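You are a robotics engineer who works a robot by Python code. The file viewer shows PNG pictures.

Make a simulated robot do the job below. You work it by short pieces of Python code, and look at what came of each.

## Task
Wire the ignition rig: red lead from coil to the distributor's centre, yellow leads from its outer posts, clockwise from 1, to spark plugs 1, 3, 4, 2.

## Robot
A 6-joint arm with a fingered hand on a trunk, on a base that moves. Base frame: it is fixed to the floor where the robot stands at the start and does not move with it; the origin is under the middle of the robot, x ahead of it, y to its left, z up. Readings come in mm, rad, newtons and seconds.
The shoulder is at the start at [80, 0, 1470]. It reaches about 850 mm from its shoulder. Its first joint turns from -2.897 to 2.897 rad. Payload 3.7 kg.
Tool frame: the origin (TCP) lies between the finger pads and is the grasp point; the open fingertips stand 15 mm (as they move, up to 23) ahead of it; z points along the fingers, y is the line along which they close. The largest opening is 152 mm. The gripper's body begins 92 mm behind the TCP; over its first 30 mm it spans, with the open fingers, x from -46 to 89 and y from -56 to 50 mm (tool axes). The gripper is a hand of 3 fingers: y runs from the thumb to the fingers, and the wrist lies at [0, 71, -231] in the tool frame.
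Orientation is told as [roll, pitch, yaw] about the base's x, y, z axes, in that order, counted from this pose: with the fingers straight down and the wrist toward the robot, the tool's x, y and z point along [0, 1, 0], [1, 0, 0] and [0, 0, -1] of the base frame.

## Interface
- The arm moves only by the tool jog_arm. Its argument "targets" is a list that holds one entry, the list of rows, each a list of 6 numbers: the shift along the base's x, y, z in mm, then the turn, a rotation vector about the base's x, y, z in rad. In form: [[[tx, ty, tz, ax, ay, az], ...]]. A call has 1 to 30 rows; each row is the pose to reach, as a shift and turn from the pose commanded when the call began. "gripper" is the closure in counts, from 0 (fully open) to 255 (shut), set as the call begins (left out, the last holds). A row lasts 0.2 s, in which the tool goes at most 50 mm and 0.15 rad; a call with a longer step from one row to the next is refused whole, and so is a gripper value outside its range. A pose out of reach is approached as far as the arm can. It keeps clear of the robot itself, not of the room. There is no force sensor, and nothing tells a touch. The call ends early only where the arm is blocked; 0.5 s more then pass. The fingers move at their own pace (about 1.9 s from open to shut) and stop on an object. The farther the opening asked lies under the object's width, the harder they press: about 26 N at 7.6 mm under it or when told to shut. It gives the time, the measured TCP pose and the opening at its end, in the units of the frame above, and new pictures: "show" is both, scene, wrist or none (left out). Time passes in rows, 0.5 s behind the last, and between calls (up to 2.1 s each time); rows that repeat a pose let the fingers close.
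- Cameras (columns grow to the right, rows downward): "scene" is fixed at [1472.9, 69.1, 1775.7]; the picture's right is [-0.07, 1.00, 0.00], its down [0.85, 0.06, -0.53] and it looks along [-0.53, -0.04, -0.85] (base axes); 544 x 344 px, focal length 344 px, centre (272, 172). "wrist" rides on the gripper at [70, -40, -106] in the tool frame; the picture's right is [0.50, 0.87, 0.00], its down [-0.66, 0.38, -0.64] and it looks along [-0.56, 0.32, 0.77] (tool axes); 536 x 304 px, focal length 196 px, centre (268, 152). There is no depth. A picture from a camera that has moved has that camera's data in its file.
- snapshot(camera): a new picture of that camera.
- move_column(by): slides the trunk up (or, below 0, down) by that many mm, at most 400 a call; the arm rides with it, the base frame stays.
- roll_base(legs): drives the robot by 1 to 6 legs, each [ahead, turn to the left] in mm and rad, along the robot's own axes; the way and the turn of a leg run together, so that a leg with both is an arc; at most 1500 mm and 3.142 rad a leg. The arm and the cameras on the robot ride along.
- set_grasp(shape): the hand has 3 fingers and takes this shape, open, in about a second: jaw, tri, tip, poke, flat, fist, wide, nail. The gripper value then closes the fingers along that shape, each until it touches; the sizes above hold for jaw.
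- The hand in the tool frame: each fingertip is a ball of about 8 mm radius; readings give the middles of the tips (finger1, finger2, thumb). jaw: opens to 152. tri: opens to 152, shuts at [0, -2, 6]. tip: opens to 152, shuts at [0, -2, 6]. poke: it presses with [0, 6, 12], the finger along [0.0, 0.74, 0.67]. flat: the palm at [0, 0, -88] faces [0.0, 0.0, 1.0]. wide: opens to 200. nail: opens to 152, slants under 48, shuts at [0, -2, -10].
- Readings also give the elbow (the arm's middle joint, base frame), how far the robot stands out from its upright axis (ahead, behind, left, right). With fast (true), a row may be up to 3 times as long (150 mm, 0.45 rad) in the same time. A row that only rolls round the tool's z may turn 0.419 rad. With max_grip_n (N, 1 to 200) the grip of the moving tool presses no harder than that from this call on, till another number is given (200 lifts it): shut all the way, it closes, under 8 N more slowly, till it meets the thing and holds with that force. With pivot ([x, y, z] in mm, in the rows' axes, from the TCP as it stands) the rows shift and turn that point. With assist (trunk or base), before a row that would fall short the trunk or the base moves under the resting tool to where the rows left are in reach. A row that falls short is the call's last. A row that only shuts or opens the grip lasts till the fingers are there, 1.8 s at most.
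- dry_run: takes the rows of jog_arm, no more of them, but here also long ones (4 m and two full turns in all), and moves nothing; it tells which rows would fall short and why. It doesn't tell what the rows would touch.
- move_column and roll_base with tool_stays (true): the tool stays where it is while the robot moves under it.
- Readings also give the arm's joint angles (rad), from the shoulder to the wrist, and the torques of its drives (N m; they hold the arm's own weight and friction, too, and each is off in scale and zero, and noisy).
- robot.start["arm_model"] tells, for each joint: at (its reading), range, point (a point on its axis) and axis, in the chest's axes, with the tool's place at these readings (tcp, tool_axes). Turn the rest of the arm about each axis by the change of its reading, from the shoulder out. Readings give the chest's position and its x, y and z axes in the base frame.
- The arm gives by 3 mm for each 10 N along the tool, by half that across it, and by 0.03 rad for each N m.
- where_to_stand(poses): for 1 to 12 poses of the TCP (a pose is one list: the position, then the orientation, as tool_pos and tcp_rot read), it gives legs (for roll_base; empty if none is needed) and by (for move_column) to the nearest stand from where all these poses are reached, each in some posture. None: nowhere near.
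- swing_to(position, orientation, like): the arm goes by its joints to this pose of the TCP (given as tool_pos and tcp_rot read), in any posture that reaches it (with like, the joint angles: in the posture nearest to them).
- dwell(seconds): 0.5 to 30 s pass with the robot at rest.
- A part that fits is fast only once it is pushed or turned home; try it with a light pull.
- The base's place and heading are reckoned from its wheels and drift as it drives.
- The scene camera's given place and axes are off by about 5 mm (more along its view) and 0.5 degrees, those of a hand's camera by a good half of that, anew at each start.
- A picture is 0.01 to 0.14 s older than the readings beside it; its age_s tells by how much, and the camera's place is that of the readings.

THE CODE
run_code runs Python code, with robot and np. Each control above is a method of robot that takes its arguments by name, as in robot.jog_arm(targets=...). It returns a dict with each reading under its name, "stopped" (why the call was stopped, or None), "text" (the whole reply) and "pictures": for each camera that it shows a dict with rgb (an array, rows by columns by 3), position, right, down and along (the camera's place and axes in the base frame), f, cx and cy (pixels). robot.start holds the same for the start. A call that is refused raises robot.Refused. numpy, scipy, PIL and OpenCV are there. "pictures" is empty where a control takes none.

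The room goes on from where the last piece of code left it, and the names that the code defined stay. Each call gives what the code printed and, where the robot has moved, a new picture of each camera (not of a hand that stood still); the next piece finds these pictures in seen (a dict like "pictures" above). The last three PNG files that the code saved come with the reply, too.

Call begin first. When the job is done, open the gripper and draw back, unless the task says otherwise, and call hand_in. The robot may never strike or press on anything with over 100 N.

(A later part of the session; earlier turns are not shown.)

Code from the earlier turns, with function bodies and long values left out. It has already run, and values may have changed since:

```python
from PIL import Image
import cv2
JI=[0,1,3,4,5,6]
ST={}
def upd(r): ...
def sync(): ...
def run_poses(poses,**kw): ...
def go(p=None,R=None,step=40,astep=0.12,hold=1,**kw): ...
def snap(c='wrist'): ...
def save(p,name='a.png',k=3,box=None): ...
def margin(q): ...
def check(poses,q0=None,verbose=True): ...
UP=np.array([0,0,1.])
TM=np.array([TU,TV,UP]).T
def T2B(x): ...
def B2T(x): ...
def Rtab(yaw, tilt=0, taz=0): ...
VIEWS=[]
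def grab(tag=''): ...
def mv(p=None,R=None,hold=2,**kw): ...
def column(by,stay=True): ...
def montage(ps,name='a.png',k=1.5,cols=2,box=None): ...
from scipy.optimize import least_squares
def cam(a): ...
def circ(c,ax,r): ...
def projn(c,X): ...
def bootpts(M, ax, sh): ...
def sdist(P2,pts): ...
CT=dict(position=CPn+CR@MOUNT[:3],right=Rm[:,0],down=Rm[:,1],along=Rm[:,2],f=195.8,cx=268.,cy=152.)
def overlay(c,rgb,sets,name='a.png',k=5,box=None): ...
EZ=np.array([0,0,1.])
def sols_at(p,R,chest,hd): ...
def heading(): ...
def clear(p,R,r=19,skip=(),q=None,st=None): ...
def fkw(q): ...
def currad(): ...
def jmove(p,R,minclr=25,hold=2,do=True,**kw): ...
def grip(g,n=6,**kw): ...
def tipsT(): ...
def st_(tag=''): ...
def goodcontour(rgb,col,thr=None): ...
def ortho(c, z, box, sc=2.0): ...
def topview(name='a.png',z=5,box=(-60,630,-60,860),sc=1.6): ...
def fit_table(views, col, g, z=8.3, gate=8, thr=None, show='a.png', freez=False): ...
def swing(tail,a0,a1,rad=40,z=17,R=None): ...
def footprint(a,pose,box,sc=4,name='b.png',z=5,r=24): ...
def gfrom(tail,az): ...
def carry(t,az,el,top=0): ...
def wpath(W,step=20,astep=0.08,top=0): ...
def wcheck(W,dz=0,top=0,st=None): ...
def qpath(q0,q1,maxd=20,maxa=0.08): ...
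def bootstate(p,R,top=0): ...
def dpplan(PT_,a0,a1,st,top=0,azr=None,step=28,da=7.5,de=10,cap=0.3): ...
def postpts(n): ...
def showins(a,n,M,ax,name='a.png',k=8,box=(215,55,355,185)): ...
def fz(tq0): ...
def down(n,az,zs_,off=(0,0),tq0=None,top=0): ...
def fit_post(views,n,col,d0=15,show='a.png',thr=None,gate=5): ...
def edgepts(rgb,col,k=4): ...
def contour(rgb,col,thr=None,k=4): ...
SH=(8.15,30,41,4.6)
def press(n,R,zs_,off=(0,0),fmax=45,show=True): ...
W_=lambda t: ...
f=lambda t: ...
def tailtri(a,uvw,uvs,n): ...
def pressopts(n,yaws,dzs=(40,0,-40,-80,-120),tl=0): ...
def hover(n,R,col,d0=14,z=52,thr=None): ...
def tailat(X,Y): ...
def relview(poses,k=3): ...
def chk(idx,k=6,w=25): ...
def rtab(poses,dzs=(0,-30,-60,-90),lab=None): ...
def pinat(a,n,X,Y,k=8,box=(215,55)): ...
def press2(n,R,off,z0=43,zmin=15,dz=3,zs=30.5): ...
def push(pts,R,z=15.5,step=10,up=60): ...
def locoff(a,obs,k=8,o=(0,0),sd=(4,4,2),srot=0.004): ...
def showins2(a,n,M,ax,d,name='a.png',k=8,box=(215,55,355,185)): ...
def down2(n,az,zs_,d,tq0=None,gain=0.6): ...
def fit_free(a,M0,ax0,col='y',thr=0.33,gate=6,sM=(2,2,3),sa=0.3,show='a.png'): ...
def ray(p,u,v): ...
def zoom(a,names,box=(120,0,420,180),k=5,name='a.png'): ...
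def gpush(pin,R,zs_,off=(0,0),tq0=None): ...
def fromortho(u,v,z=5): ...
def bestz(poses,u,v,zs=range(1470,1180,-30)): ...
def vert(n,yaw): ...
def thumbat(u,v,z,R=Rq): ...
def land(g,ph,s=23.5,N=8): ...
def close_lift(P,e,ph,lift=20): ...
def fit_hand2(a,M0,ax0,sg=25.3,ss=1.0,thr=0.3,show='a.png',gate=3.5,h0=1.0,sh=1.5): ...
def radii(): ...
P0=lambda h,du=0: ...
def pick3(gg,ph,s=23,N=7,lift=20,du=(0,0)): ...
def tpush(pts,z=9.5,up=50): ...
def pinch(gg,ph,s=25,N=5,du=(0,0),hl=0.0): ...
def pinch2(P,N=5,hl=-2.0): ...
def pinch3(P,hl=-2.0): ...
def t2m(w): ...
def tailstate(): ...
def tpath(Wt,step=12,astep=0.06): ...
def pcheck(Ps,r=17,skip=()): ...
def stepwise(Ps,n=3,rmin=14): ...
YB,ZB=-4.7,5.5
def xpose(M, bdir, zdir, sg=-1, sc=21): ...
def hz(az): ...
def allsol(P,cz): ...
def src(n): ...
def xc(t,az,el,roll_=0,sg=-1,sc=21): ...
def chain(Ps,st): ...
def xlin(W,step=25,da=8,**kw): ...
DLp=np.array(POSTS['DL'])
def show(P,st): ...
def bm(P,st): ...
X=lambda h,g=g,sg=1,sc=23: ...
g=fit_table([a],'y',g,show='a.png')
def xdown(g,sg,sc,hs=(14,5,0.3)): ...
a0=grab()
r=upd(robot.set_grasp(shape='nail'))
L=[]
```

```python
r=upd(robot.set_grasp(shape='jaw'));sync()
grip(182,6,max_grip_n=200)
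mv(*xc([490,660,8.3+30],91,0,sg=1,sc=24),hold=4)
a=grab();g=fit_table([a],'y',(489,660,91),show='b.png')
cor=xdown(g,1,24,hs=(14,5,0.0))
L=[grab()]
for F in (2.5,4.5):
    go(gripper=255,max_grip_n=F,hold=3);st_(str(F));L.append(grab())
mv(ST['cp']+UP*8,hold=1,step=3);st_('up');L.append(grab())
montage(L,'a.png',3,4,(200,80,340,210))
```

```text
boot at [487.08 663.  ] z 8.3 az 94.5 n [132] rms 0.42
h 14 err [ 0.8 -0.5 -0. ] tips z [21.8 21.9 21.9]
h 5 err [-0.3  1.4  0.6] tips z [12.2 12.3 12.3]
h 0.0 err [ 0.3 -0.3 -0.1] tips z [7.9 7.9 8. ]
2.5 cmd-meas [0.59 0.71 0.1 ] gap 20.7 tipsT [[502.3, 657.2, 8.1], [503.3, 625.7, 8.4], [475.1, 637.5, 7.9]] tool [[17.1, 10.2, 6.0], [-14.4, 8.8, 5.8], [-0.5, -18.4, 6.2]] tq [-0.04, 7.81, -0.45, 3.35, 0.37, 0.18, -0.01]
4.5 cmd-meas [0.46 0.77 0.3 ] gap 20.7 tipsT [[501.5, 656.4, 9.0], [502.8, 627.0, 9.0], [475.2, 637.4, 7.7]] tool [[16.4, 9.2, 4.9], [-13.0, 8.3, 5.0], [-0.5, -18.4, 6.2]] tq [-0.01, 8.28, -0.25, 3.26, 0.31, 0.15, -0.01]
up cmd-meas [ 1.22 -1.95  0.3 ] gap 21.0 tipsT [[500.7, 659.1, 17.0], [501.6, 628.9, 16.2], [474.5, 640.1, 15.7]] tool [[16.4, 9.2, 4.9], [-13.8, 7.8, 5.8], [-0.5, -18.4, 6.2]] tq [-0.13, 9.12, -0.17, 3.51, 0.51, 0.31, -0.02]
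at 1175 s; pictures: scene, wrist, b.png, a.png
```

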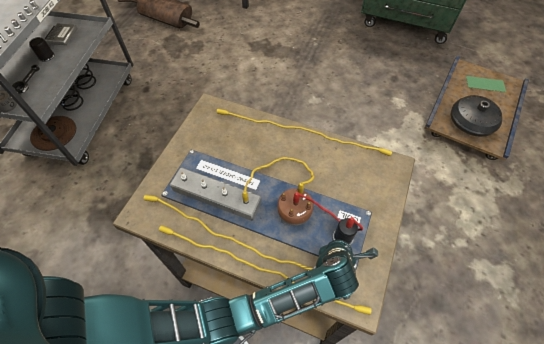

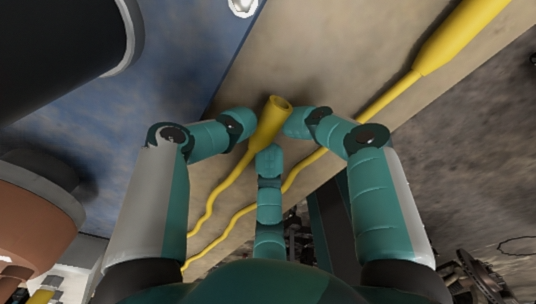

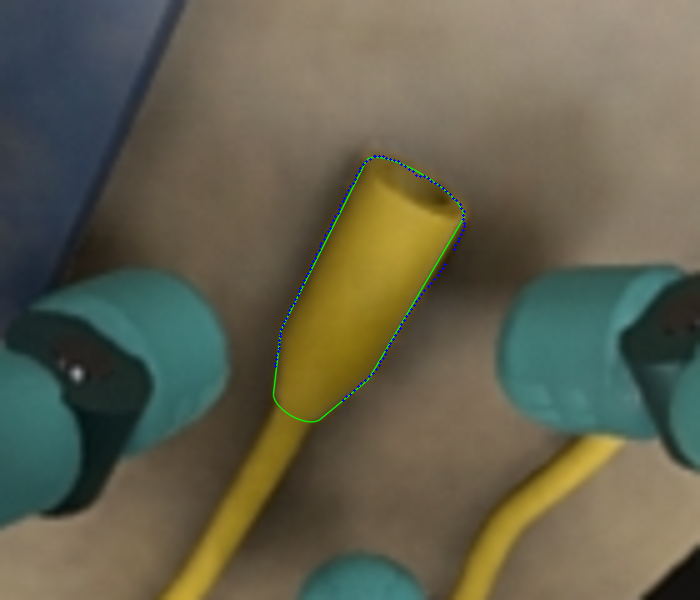

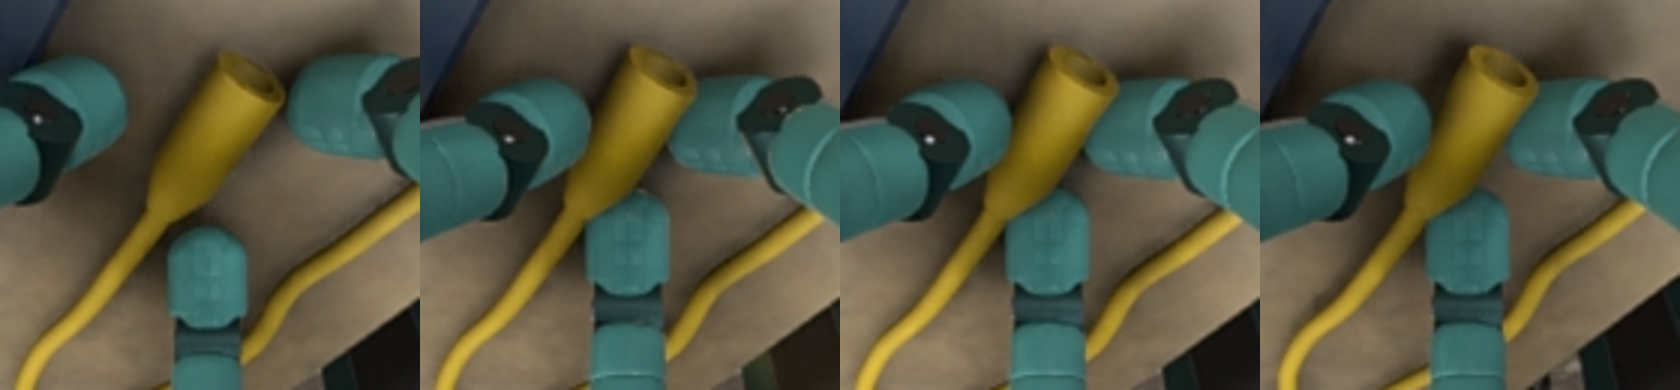

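```python
kw=dict(sg=1,sc=24)
W=[[487,663,16.3,94.5,0],[487,655,35,92,10],[487,635,45,90,30],[487,610,60,90,50],[487,585,75,90,70],[487,560,85,90,90]]
Ps=xlin(W,step=12,da=5,**kw)[1:];Q=check(Ps)
print(len(Ps),[ (i,clear(*P,19,q=q)[:2]) for i,(P,q) in enumerate(zip(Ps,Q))] if Q else None)
if Q is None:
    for n in range(len(Ps),0,-1):
        if check(Ps[:n],verbose=False):print('ok to',n);break
```

```text
no IK at 12 [1177.56  185.83  908.46]
20 None
ok to 12
at 1175 s; pictures: none, as the robot has not moved
```

```python
L=[]
for i in range(0,12,2):
    run_poses(Ps[i:i+2]+[Ps[i+1]]);L.append(grab());print(i,ST['r']['fingertips'])
    if radii()[2]<15:print('lost');break
montage(L,'a.png',3.5,3,(190,70,340,230))
save(snap('scene'),'b.png',5,(230,220,430,344))
```

```text
0 [[15.6, 9.0, 5.6], [-14.3, 7.2, 6.7], [-0.5, -18.4, 6.2]]
2 [[15.6, 9.0, 5.6], [-13.2, 8.1, 5.3], [-0.5, -18.4, 6.2]]
4 [[15.6, 9.0, 5.6], [-13.2, 8.1, 5.3], [-0.5, -18.4, 6.2]]
6 [[15.6, 9.0, 5.6], [-13.2, 8.1, 5.3], [-0.5, -18.4, 6.2]]
8 [[15.6, 9.0, 5.6], [-13.2, 8.1, 5.3], [-0.5, -18.4, 6.2]]
10 [[15.6, 9.0, 5.6], [-13.2, 8.1, 5.3], [-0.5, -18.4, 6.2]]
at 1182 s; pictures: scene, wrist, a.png, b.png
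```

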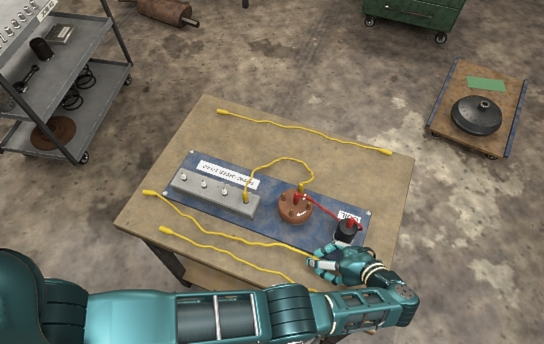

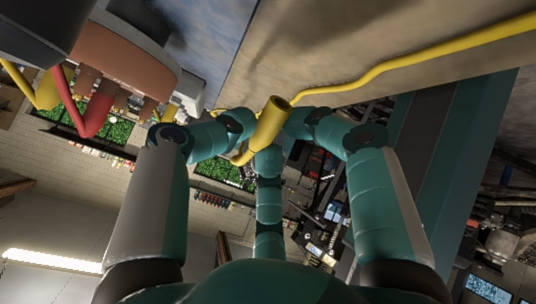

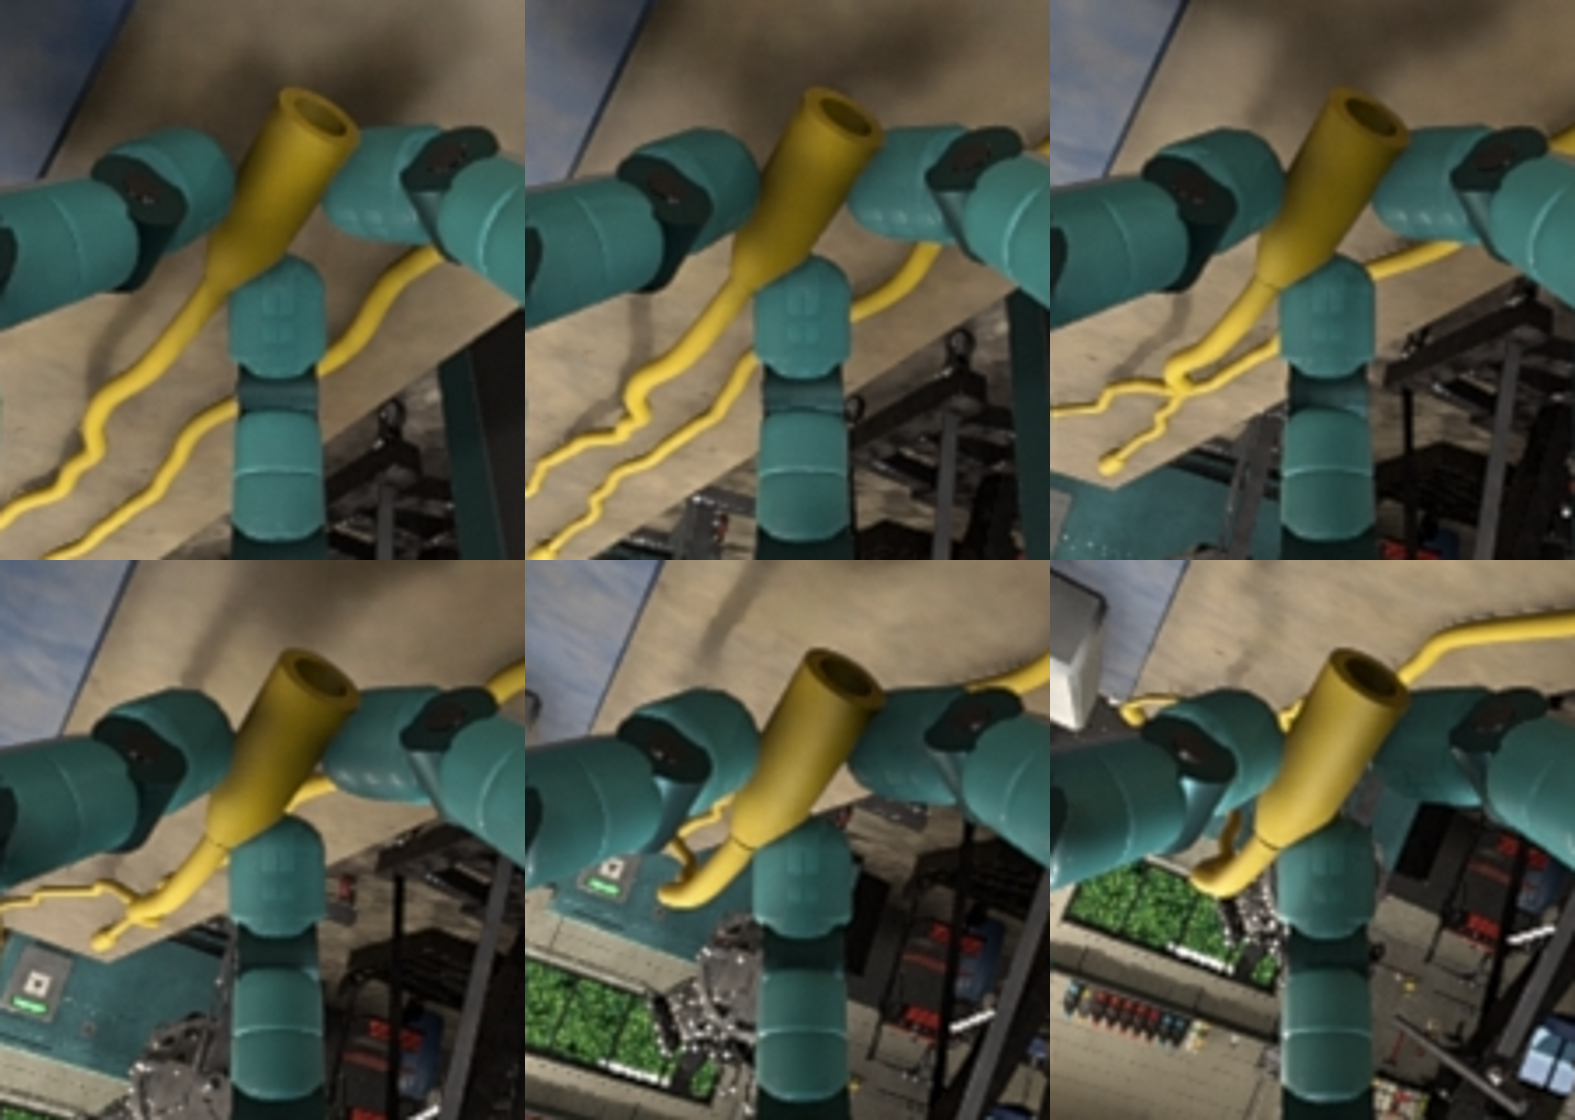

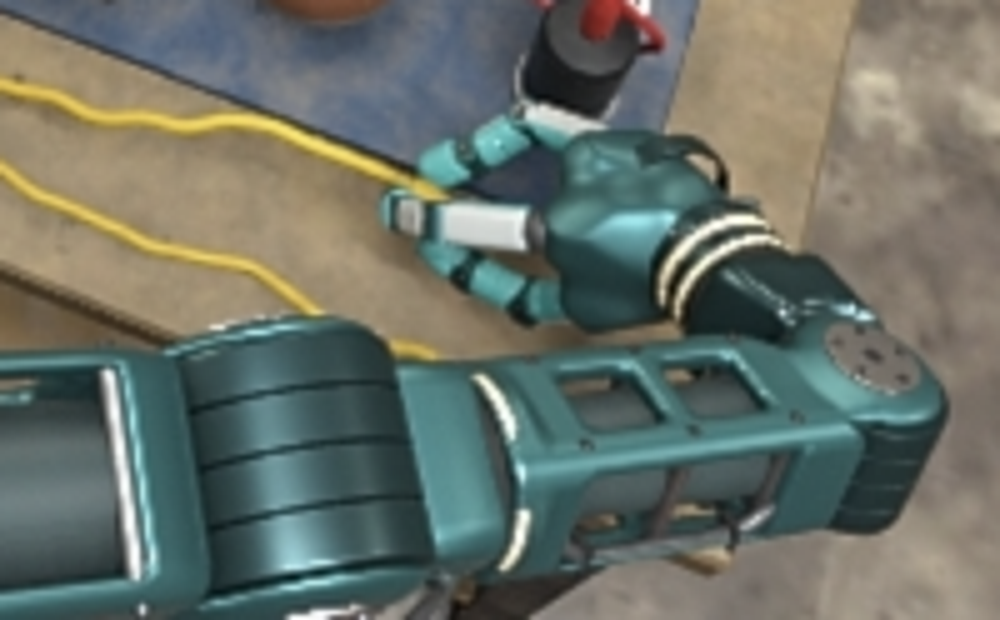

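```python
def xstate(p=None,R=None,sg=1,sc=24):
    p=ST['cp'] if p is None else p;R=ST['cR'] if R is None else R
    M=B2T(p+R@np.array([sg*sc,YB,ZB]));b=(sg*R[:,0])@TM;z=R[:,2]@TM
    return np.r_[M,np.degrees(np.arctan2(b[1]-z[1],b[0]-z[0])),np.degrees(np.arcsin(-b[2]))]
s0=xstate();print(s0,ST['q'],B2T(ST['chest']),ST['chest'][2])
def near(P,st,qref):
    so=[q for q in sols_at(*P,*st) if abs(q[0])<2.0]
    if not so:return -1,None
    q=min(so,key=lambda x:np.abs(x-qref).sum());return min(margin(q),abs(q[5])-0.1),q
for w in ([480,590,110,75,50],[450,570,140,55,60],[400,545,145,40,75],[*(DLp+[0,0,30]),30,90],[*(DLp+[0,0,-10]),30,90],[*(DLp+[0,0,-10]),35,85],[*(DLp+[0,0,-10]),25,85]):
    print(np.round(w),clear(*xc(w[:3],*w[3:],**kw),18,skip=('DL',)))
    for cz in (1280,1355,1420,1470):
        m,q=near(xc(w[:3],*w[3:],**kw),(np.r_[ST['chest'][:2],cz],heading()),ST['q']);print('    ',cz,round(m,2),None if q is None else q[JI])
```

```text
[487. 610.  60.  90.  50.] [ 1.01  0.91  0.    0.31  1.03 -1.55  2.25] [918.69 328.52 534.81] 1356.7
[480 590 110  75  50] (51.3, 'CO', 31)
     1280 -1 None
     1355 0.14 [ 1.02  0.54  1.24  1.05 -1.62  2.86]
     1420 0.36 [ 1.02  0.55  0.97  1.06 -1.49  2.64]
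     1470 0.58 [ 1.02  0.64  0.61  1.09 -1.36  2.4 ]
[450 570 140  55  60] (49.3, 'CO', 31)
     1280 0.17 [ 1.02  0.44  1.71  1.05 -1.51 -2.83]
     1355 -1 None
     1420 -1 None
     1470 0.19 [ 1.02  0.39  1.06  1.2  -1.2   2.81]
[400 545 145  40  75] (35.4, 'CO', 31)
     1280 0.36 [ 0.94  0.27  1.78  1.05 -1.12 -2.64]
     1355 0.08 [ 0.94  0.22  1.56  1.18 -1.   -2.92]
     1420 0.03 [ 0.94  0.23  1.3  -1.79  0.93 -0.07]
     1470 0.21 [ 0.94  0.28  1.03  1.52 -0.9   2.8 ]
[353. 526. 137.  30.  90.] (8.5, 'DC', 0)
     1280 0.29 [ 0.8   0.15  1.68  1.22 -0.67 -2.71]
     1355 0.34 [ 0.8   0.16  1.39 -1.54  0.62 -0.04]
     1420 0.36 [ 0.8   0.22  1.04  1.97 -0.69  2.65]
     1470 0.52 [ 0.8   0.38  0.56  2.26 -0.86  2.24]
[353. 526.  97.  30.  90.] (-3.5, 'cap', 5)
     1280 0.05 [ 0.8   0.15  1.54  1.41 -0.63 -2.95]
     1355 0.18 [ 0.8   0.19  1.19  1.83 -0.65  2.82]
     1420 0.66 [ 0.8   0.33  0.7   2.19 -0.8   2.34]
     1470 -1 None
[353. 526.  97.  35.  85.] (1.4, 'cap', 5)
     1280 0.12 [ 0.82  0.21  1.53  1.29 -0.77 -2.88]
     1355 0.03 [ 0.82  0.23  1.21  1.61 -0.73  2.97]
     1420 0.51 [ 0.82  0.35  0.76  1.96 -0.8   2.49]
     1470 -1 None
[353. 526.  97.  25.  85.] (-1.5, 'cap', 5)
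     1280 0.32 [ 0.75  0.1   1.68  1.09 -0.56 -2.68]
     1355 0.39 [ 0.75  0.12  1.37 -1.55  0.49 -0.11]
     1420 0.47 [ 0.75  0.2   0.99  2.08 -0.57  2.46]
     1470 0.32 [ 0.75  0.43  0.35  2.46 -0.84  1.97]
at 1182 s; pictures: none, as the robot has not moved
```

```python
def xrun(W,n=3,do=True,skip=(),step=12,da=4):
    Ps=xlin([xstate(**kw)]+[list(w) for w in W],step=step,da=da,**kw)[1:];Q=check(Ps)
    if Q is None:return None
    print('clear',min(clear(*P,18,q=q,skip=skip)[:2] for P,q in zip(Ps,Q)))
    if not do:return Ps
    L=[]
    for i in range(0,len(Ps),n):
        ch=Ps[i:i+n];run_poses(ch+([ch[-1]] if i+n>=len(Ps) else []));L.append(grab());r_=radii();print(xstate(**kw).round(),r_,np.array(ST['r']['fingertips'])[:,2])
        if r_[2]<15 or r_[:2].min()<11 or ST['r']['stopped']:print('grip changing');break
    return L
L=xrun([[482,595,105,82,52]])
column(1468-ST['chest'][2]);print(ST['chest'],ST['q'],radii(),xstate(**kw))
W2=[[450,570,140,62,68],[400,545,148,44,81],[*(DLp+[4,3,35]),34,87]]
Ps=xrun(W2,do=False)
montage([L[-1],grab()],'a.png',3.5,2,(190,70,340,230))
```

```text
ok; min margin 0.29 end [ 1.02  0.65  0.    1.    1.08 -1.67  2.71]
clear (36.4, 'coil')
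[483. 599.  94.  84.  52.] [13.8 10.4 12.6] [4.2 4.9 5.3]
grip changing
[1476.2 -218.4 1404.8] [ 1.02  0.78  0.    0.5   1.07 -1.52  2.37] [8.7 7.  7. ] [483.93 597.97  92.07  84.15  51.68]
no IK at 11 [1086.01  170.71  993.17]
at 1185 s; pictures: scene, wrist, a.png
```

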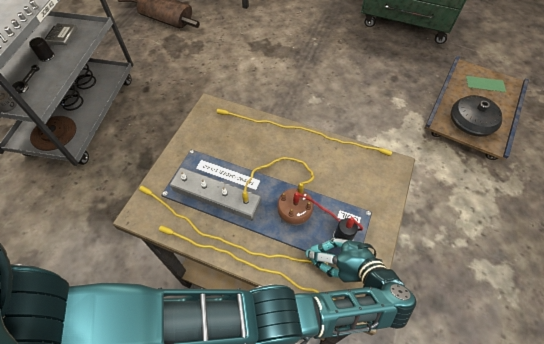

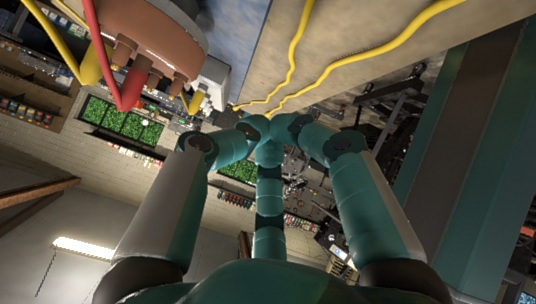

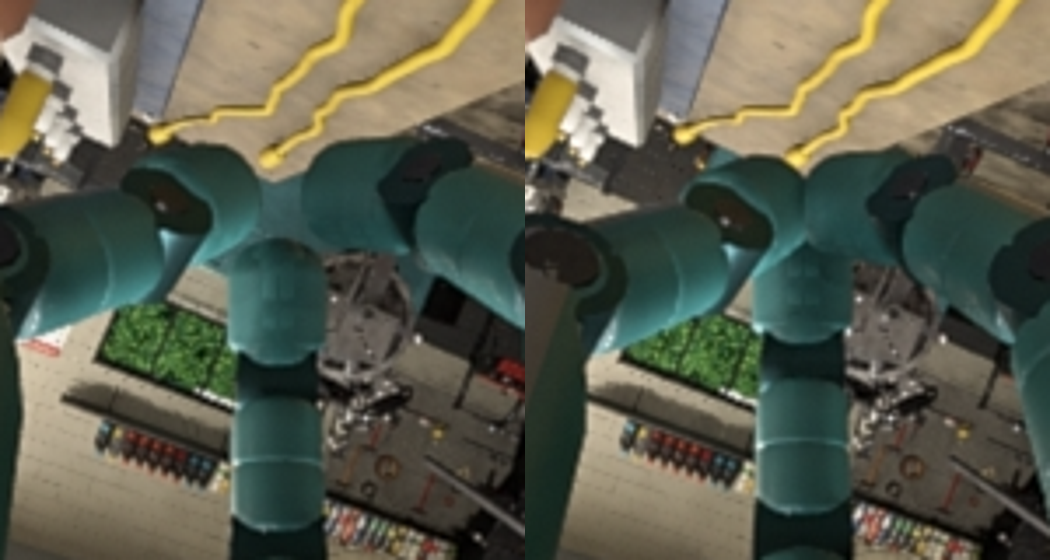

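```python
topview('a.png',box=(330,630,-60,800),sc=1.8)
def fit_x(a,M0,ax0,thr=0.3,gate=4,show=None,zs=1.5):
    e2=EZ-ax0*(EZ@ax0);e2/=np.linalg.norm(e2);e1=np.cross(e2,ax0)
    def un(x):
        ax=ax0+e1*x[3]+e2*x[4];return M0+e1*x[0]+e2*x[1]+ax0*x[2],ax/np.linalg.norm(ax)
    pts=goodcontour(a['rgb'],'y',thr);x=np.zeros(5)
    for gt in (gate,2.5,1.5):
        M,ax=un(x);dd=sdist(projn(CT,bootpts(M,ax,SH)),pts);tl=projn(CT,M+ax*(SH[2]+3))[0]
        sel=pts[(abs(dd)<gt)&(np.linalg.norm(pts-tl,axis=1)>7)]
        f=lambda x:np.r_[sdist(projn(CT,bootpts(*un(x),SH)),sel)/0.4*np.sqrt(20/max(len(sel),20)),x[0]/2,x[1]/zs,x[2]/3,x[3]/0.1,x[4]/0.1]
        x=least_squares(f,x,loss='soft_l1',f_scale=1.5).x
    M,ax=un(x);v=a['tips']-M;w=v-np.outer(v@ax,ax)
    print('M',M,'ax',ax,'dist',np.linalg.norm(w,axis=1),'s',v@ax,'dz',w@e2,'n',len(sel))
    box=(220,80,320,185);im=overlay(CT,(255*(a['rgb']/255.)**0.7).astype(np.uint8),[(bootpts(M,ax,SH),(0,255,0),True),(circ(M,ax,SH[0]),(0,255,0),True)],None,6,box)
    for p in sel: cv2.circle(im,tuple(((p-box[:2])*6).astype(int)),1,(0,0,255),-1)
    if show:Image.fromarray(im).save(show)
    return M,ax,im
ims=[fit_x(VIEWS[i],np.array([24,-4.7,5.5]),np.array([-1.,0,0]),zs=4)[2] for i in (-12,-9,-8,-6,-4,-3)]
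Image.fromarray(np.vstack([np.hstack(ims[:3]),np.hstack(ims[3:])])).save('b.png')
```

```text
M [24.99 -4.82  3.29] ax [-1.   -0.   -0.03] dist [19.8  20.08 25.22] s [-0.63 50.85 25.17] dz [2.7  4.17 3.19] n 150
M [25.78 -7.27  3.97] ax [-1.    0.04 -0.07] dist [16.17 14.26 12.75] s [ 9.92 39.92 25.63] dz [1.58 4.46 3.92] n 85
M [25.12 -6.4   5.6 ] ax [-1.    0.05  0.02] dist [14.87 11.47 13.35] s [10.33 40.1  24.95] dz [-0.25  0.15  0.01] n 83
M [23.37 -5.35  9.89] ax [-1.    0.05 -0.04] dist [14.51 12.12 14.46] s [ 8.6  37.32 23.34] dz [-3.98 -3.23 -2.84] n 85
M [23.95 -5.41  6.77] ax [-1.    0.01 -0.01] dist [14.39 13.29 13.18] s [ 8.46 37.25 24.35] dz [-1.1  -1.17 -0.37] n 93
M [24.07 -5.93  6.44] ax [-1.    0.04  0.  ] dist [14.59 12.51 13.5 ] s [ 9.09 37.83 24.03] dz [-0.87 -1.24 -0.3 ] n 65
at 1185 s; pictures: a.png, b.png
```

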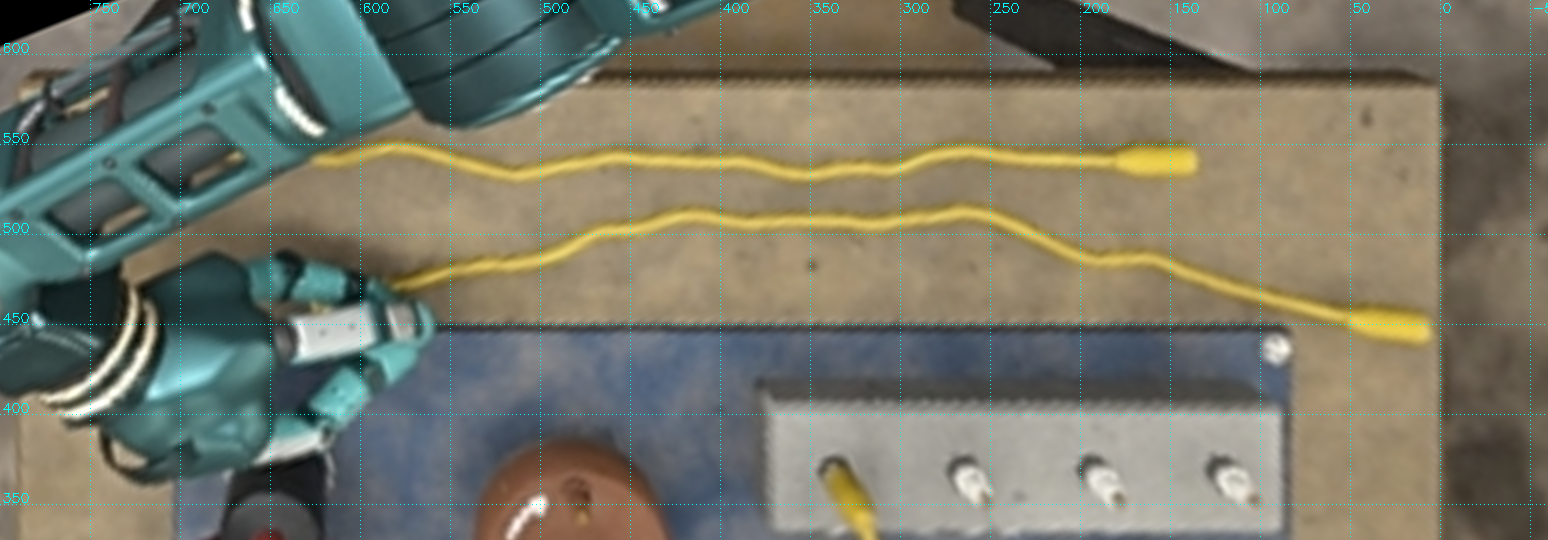

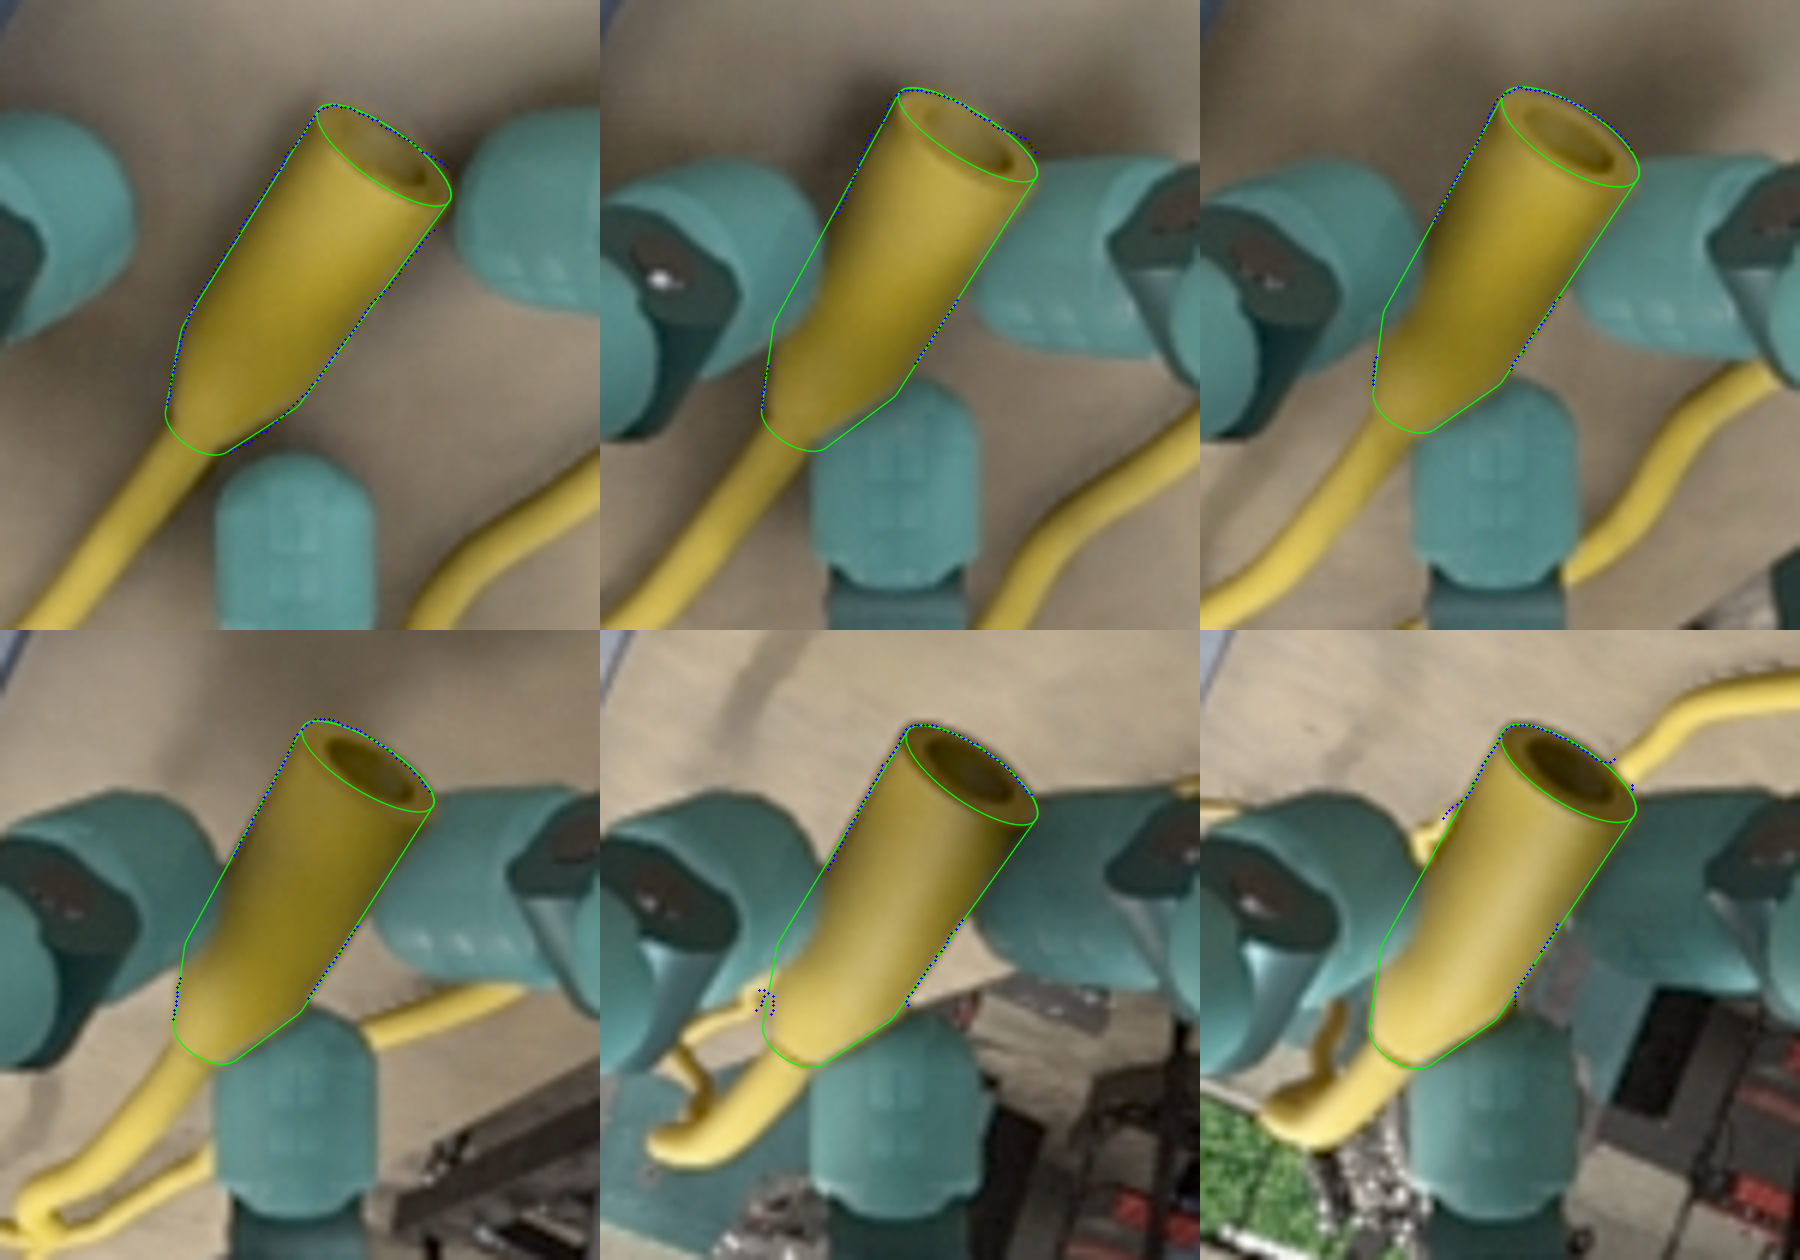

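```python
grip(120,2,max_grip_n=200)
jmove(T2B([500,615,110]),Rtab(0.0),hold=4)
a=grab();Image.fromarray(ortho(cam(a),6,(420,590,500,760),5)).save('a.png');print(ST['q'],ST['chest'])
```

```text
jpath 8 clear (29.0, 'coil', 31) box [487. 590.  82.] [500. 615. 110.] q [ 0.81  0.31  0.    1.67  0.49 -1.47  2.4 ]
[ 0.81  0.31  0.    1.67  0.49 -1.46  2.4 ] [1476.2 -218.6 1404.8]
at 1189 s; pictures: scene, wrist, a.png
```

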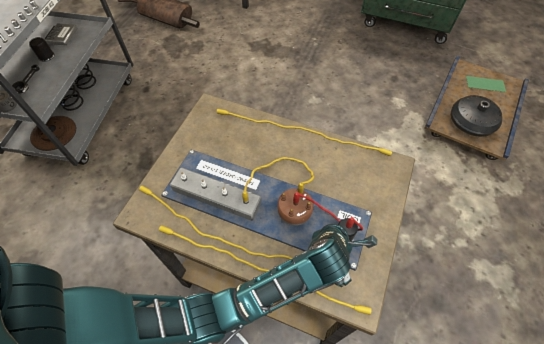

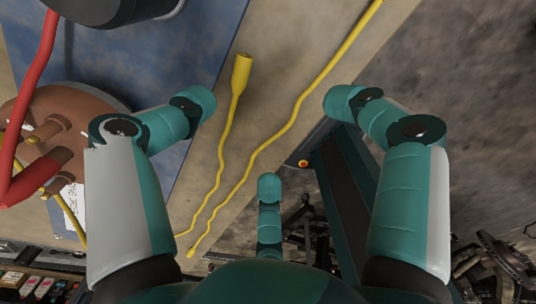

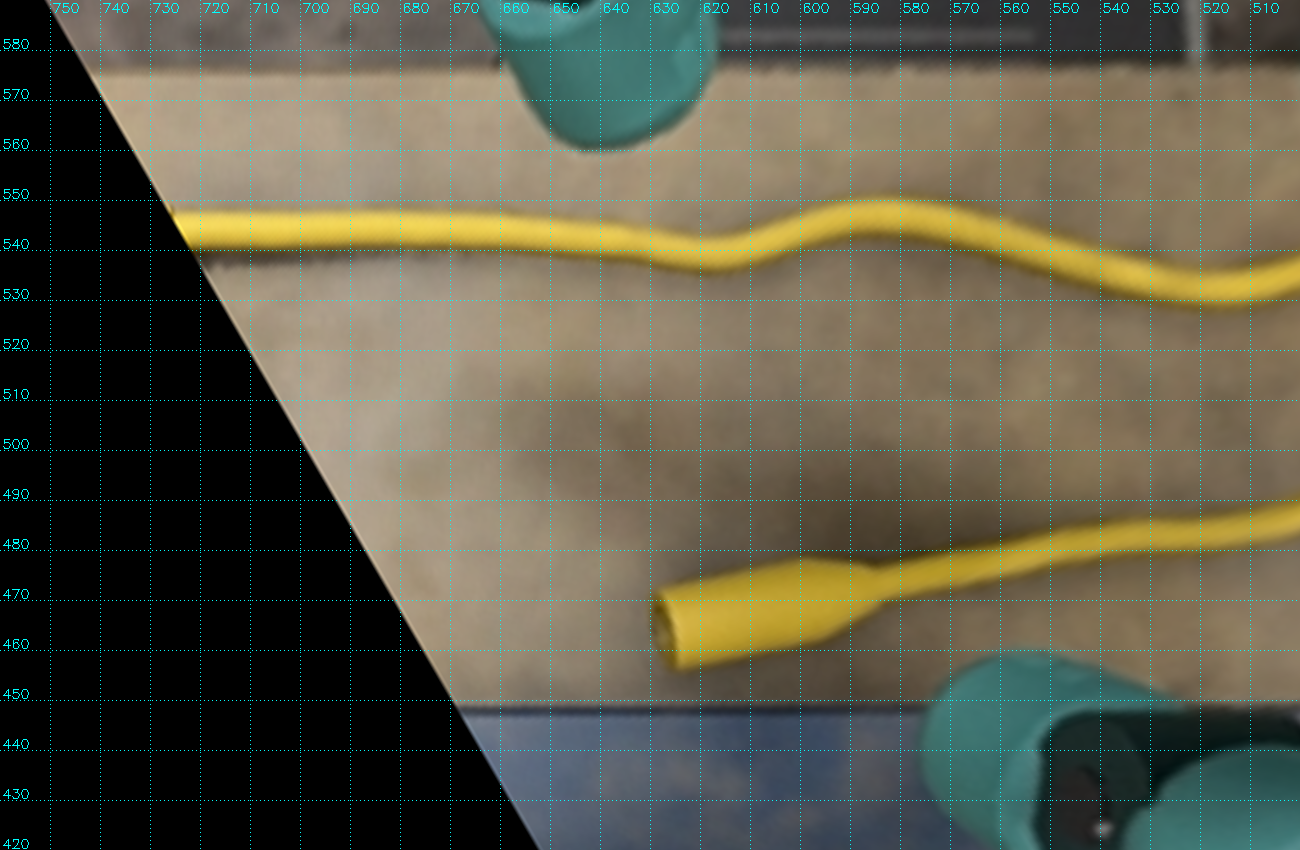

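```python
grip(90,3);tp=np.array(ST['r']['fingertips'])
Rq=Rtab(0.0,0.2,0)
for uv in ((461,562),(493,564)):
    p=thumbat(*uv,9.5,Rq);print([B2T(p+Rq@t).round(1) for t in tp],clear(p,Rq,currad(),skip=('table',)),clear(p,Rq,currad(),skip=('table','plate')),bm((p,Rq),(ST['chest'],heading()))[0])
thumbat.__defaults__=(Rq,)
```

```text
[array([544.5, 612.4,  26. ]), array([545.6, 513.2,  26.2]), array([461. , 562. ,   9.5])] (0.5, 'plate', 24) (41.5, 'coil', 38) 0.5325225476385338
[array([576.5, 614.4,  26. ]), array([577.6, 515.2,  26.2]), array([493. , 564. ,   9.5])] (28.9, 'plate', 26) (70.5, 'coil', 38) 0.5807284377774344
at 1191 s; pictures: scene, wrist
```

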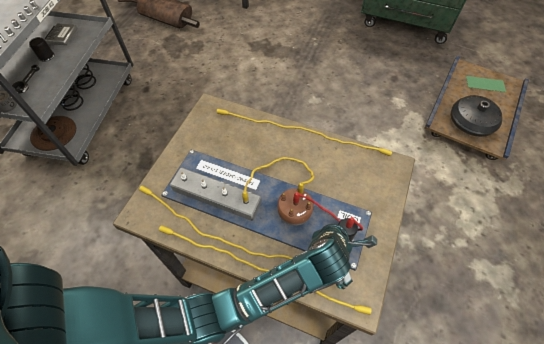

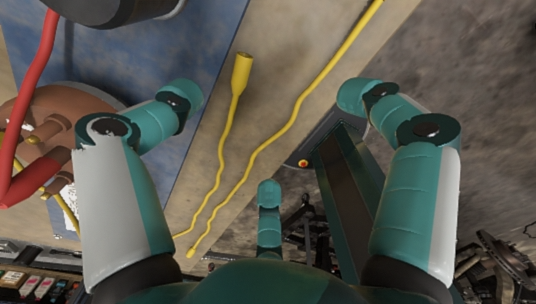

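```python
mv(thumbat(463,560,50),Rq,hold=2)
tpush([(463,560),(490,563)])
mv(T2B([500,615,100]),Rtab(0.0),hold=3)
a=grab();Image.fromarray(ortho(cam(a),6,(420,590,480,740),5)).save('a.png')
```

```text
down [463.5 561.8  10.4]
end [488.5 564.3   8.6]
at 1199 s; pictures: scene, wrist, a.png
```

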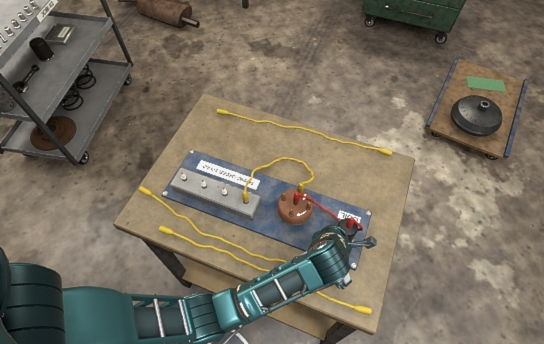

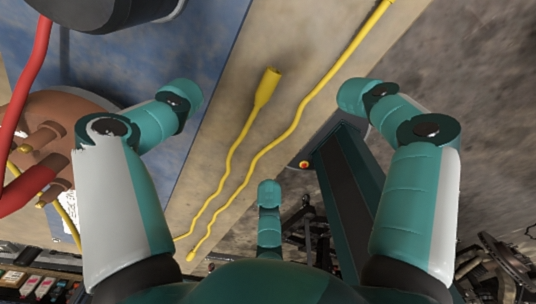

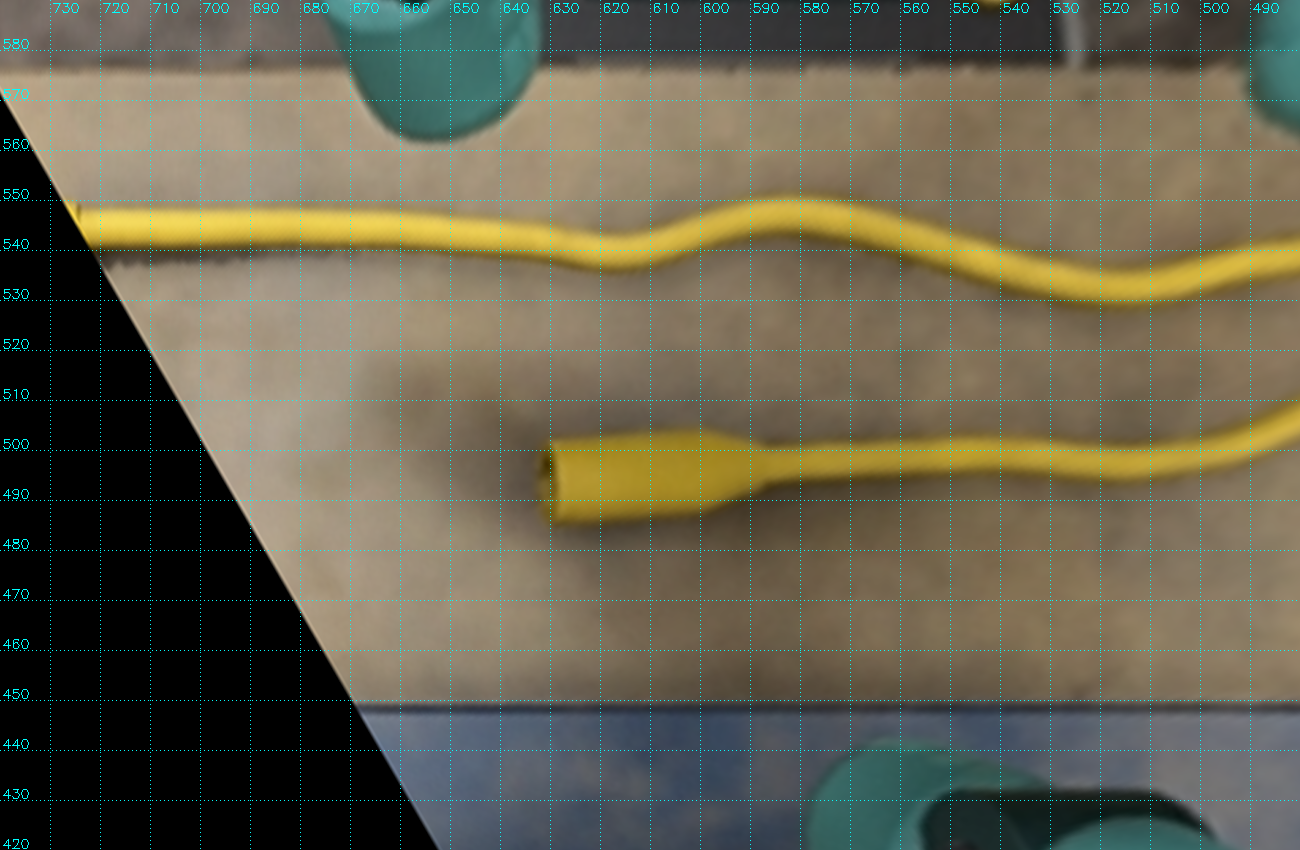

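```python
kw=dict(sg=1,sc=22)
g=fit_table([a],'y',(494,630,93),show=None)
mv(*xc([g[0],g[1],8.3+30],g[2],0,**kw),gripper=184,hold=5)
a=grab();g=fit_table([a],'y',g,show=None)
cor=xdown(g,1,22,hs=(14,5,-0.4))
ims=[];MX,AXX=np.array([22,-4.7,5.5]),np.array([-1.,0,0])
def look(tag='',zs=1.0):
    a=grab();print(tag,ST['r']['fingertips'],end=' ');M,ax,im=fit_x(a,MX,AXX,zs=zs);ims.append(im);return M,ax
def sheet(n=3,name='a.png'):
    L=ims[-2*n:]
    while len(L)%n:L=L+[L[0]*0]
    Image.fromarray(np.vstack([np.hstack(L[i:i+n]) for i in range(0,len(L),n)])).save(name)
for F in (2.5,4.5):
    go(gripper=255,max_grip_n=F,hold=3);look(F)
mv(ST['cp']+UP*6,hold=1,step=3);look('up')
for F in (7,9.5,12):
    go(gripper=255,max_grip_n=F,hold=3);look(F)
sheet()
```

```text
boot at [492.86 630.43] z 8.3 az 94.2 n [104] rms 0.14
boot at [492.79 631.13] z 8.3 az 94.2 n [127] rms 0.32
h 14 err [ 2.6 -0.4 -2.5] tips z [24.  23.9 24.7]
h 5 err [-0.8  1.7  1.6] tips z [10.9 10.8 11.6]
h -0.4 err [-0.8 -1.4  0.8] tips z [6.3 6.2 7. ]
2.5 [[15.8, 8.7, 5.9], [-17.5, 10.1, 4.7], [0.2, -19.5, 7.2]] M [23.19 -7.56  3.71] ax [-1.    0.09 -0.04] dist [15.77 14.37 14.54] s [ 8.66 41.98 21.73] dz [2.54 2.69 4.37] n 78
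4.5 [[15.8, 8.7, 5.9], [-16.1, 8.8, 6.3], [0.2, -19.5, 7.2]] M [23.33 -7.79  3.5 ] ax [-1.    0.09 -0.03] dist [15.98 13.62 14.4 ] s [ 8.89 40.65 21.87] dz [2.67 4.03 4.36] n 77
up [[15.8, 8.7, 5.9], [-16.0, 9.2, 5.3], [0.2, -19.5, 7.2]] M [23.88 -8.06  5.12] ax [-0.99  0.09 -0.14] dist [16.1  14.88 14.55] s [ 9.36 40.83 22.01] dz [2.13 6.05 5.24] n 89
7 [[14.9, 8.0, 5.2], [-14.7, 9.4, 4.8], [0.5, -19.6, 5.8]] M [23.65 -8.13  5.06] ax [-0.99  0.09 -0.13] dist [15.3  14.63 14.06] s [10.14 39.55 21.69] dz [1.42 4.74 3.48] n 83
9.5 [[10.3, 5.9, 3.9], [-13.7, 8.4, 5.0], [0.4, -19.6, 7.7]] M [24.77 -8.39  5.08] ax [-0.98  0.08 -0.19] dist [13.24 15.59 14.82] s [15.49 38.97 22.51] dz [1.73 7.24 6.85] n 78
12 [[10.3, 5.9, 3.9], [-12.6, 8.3, 4.0], [0.4, -19.6, 7.7]] M [24.42 -7.34  5.63] ax [-0.99  0.05 -0.13] dist [12.53 14.21 14.4 ] s [14.85 37.62 22.89] dz [0.26 3.42 5.14] n 51
at 1212 s; pictures: scene, wrist, a.png
```

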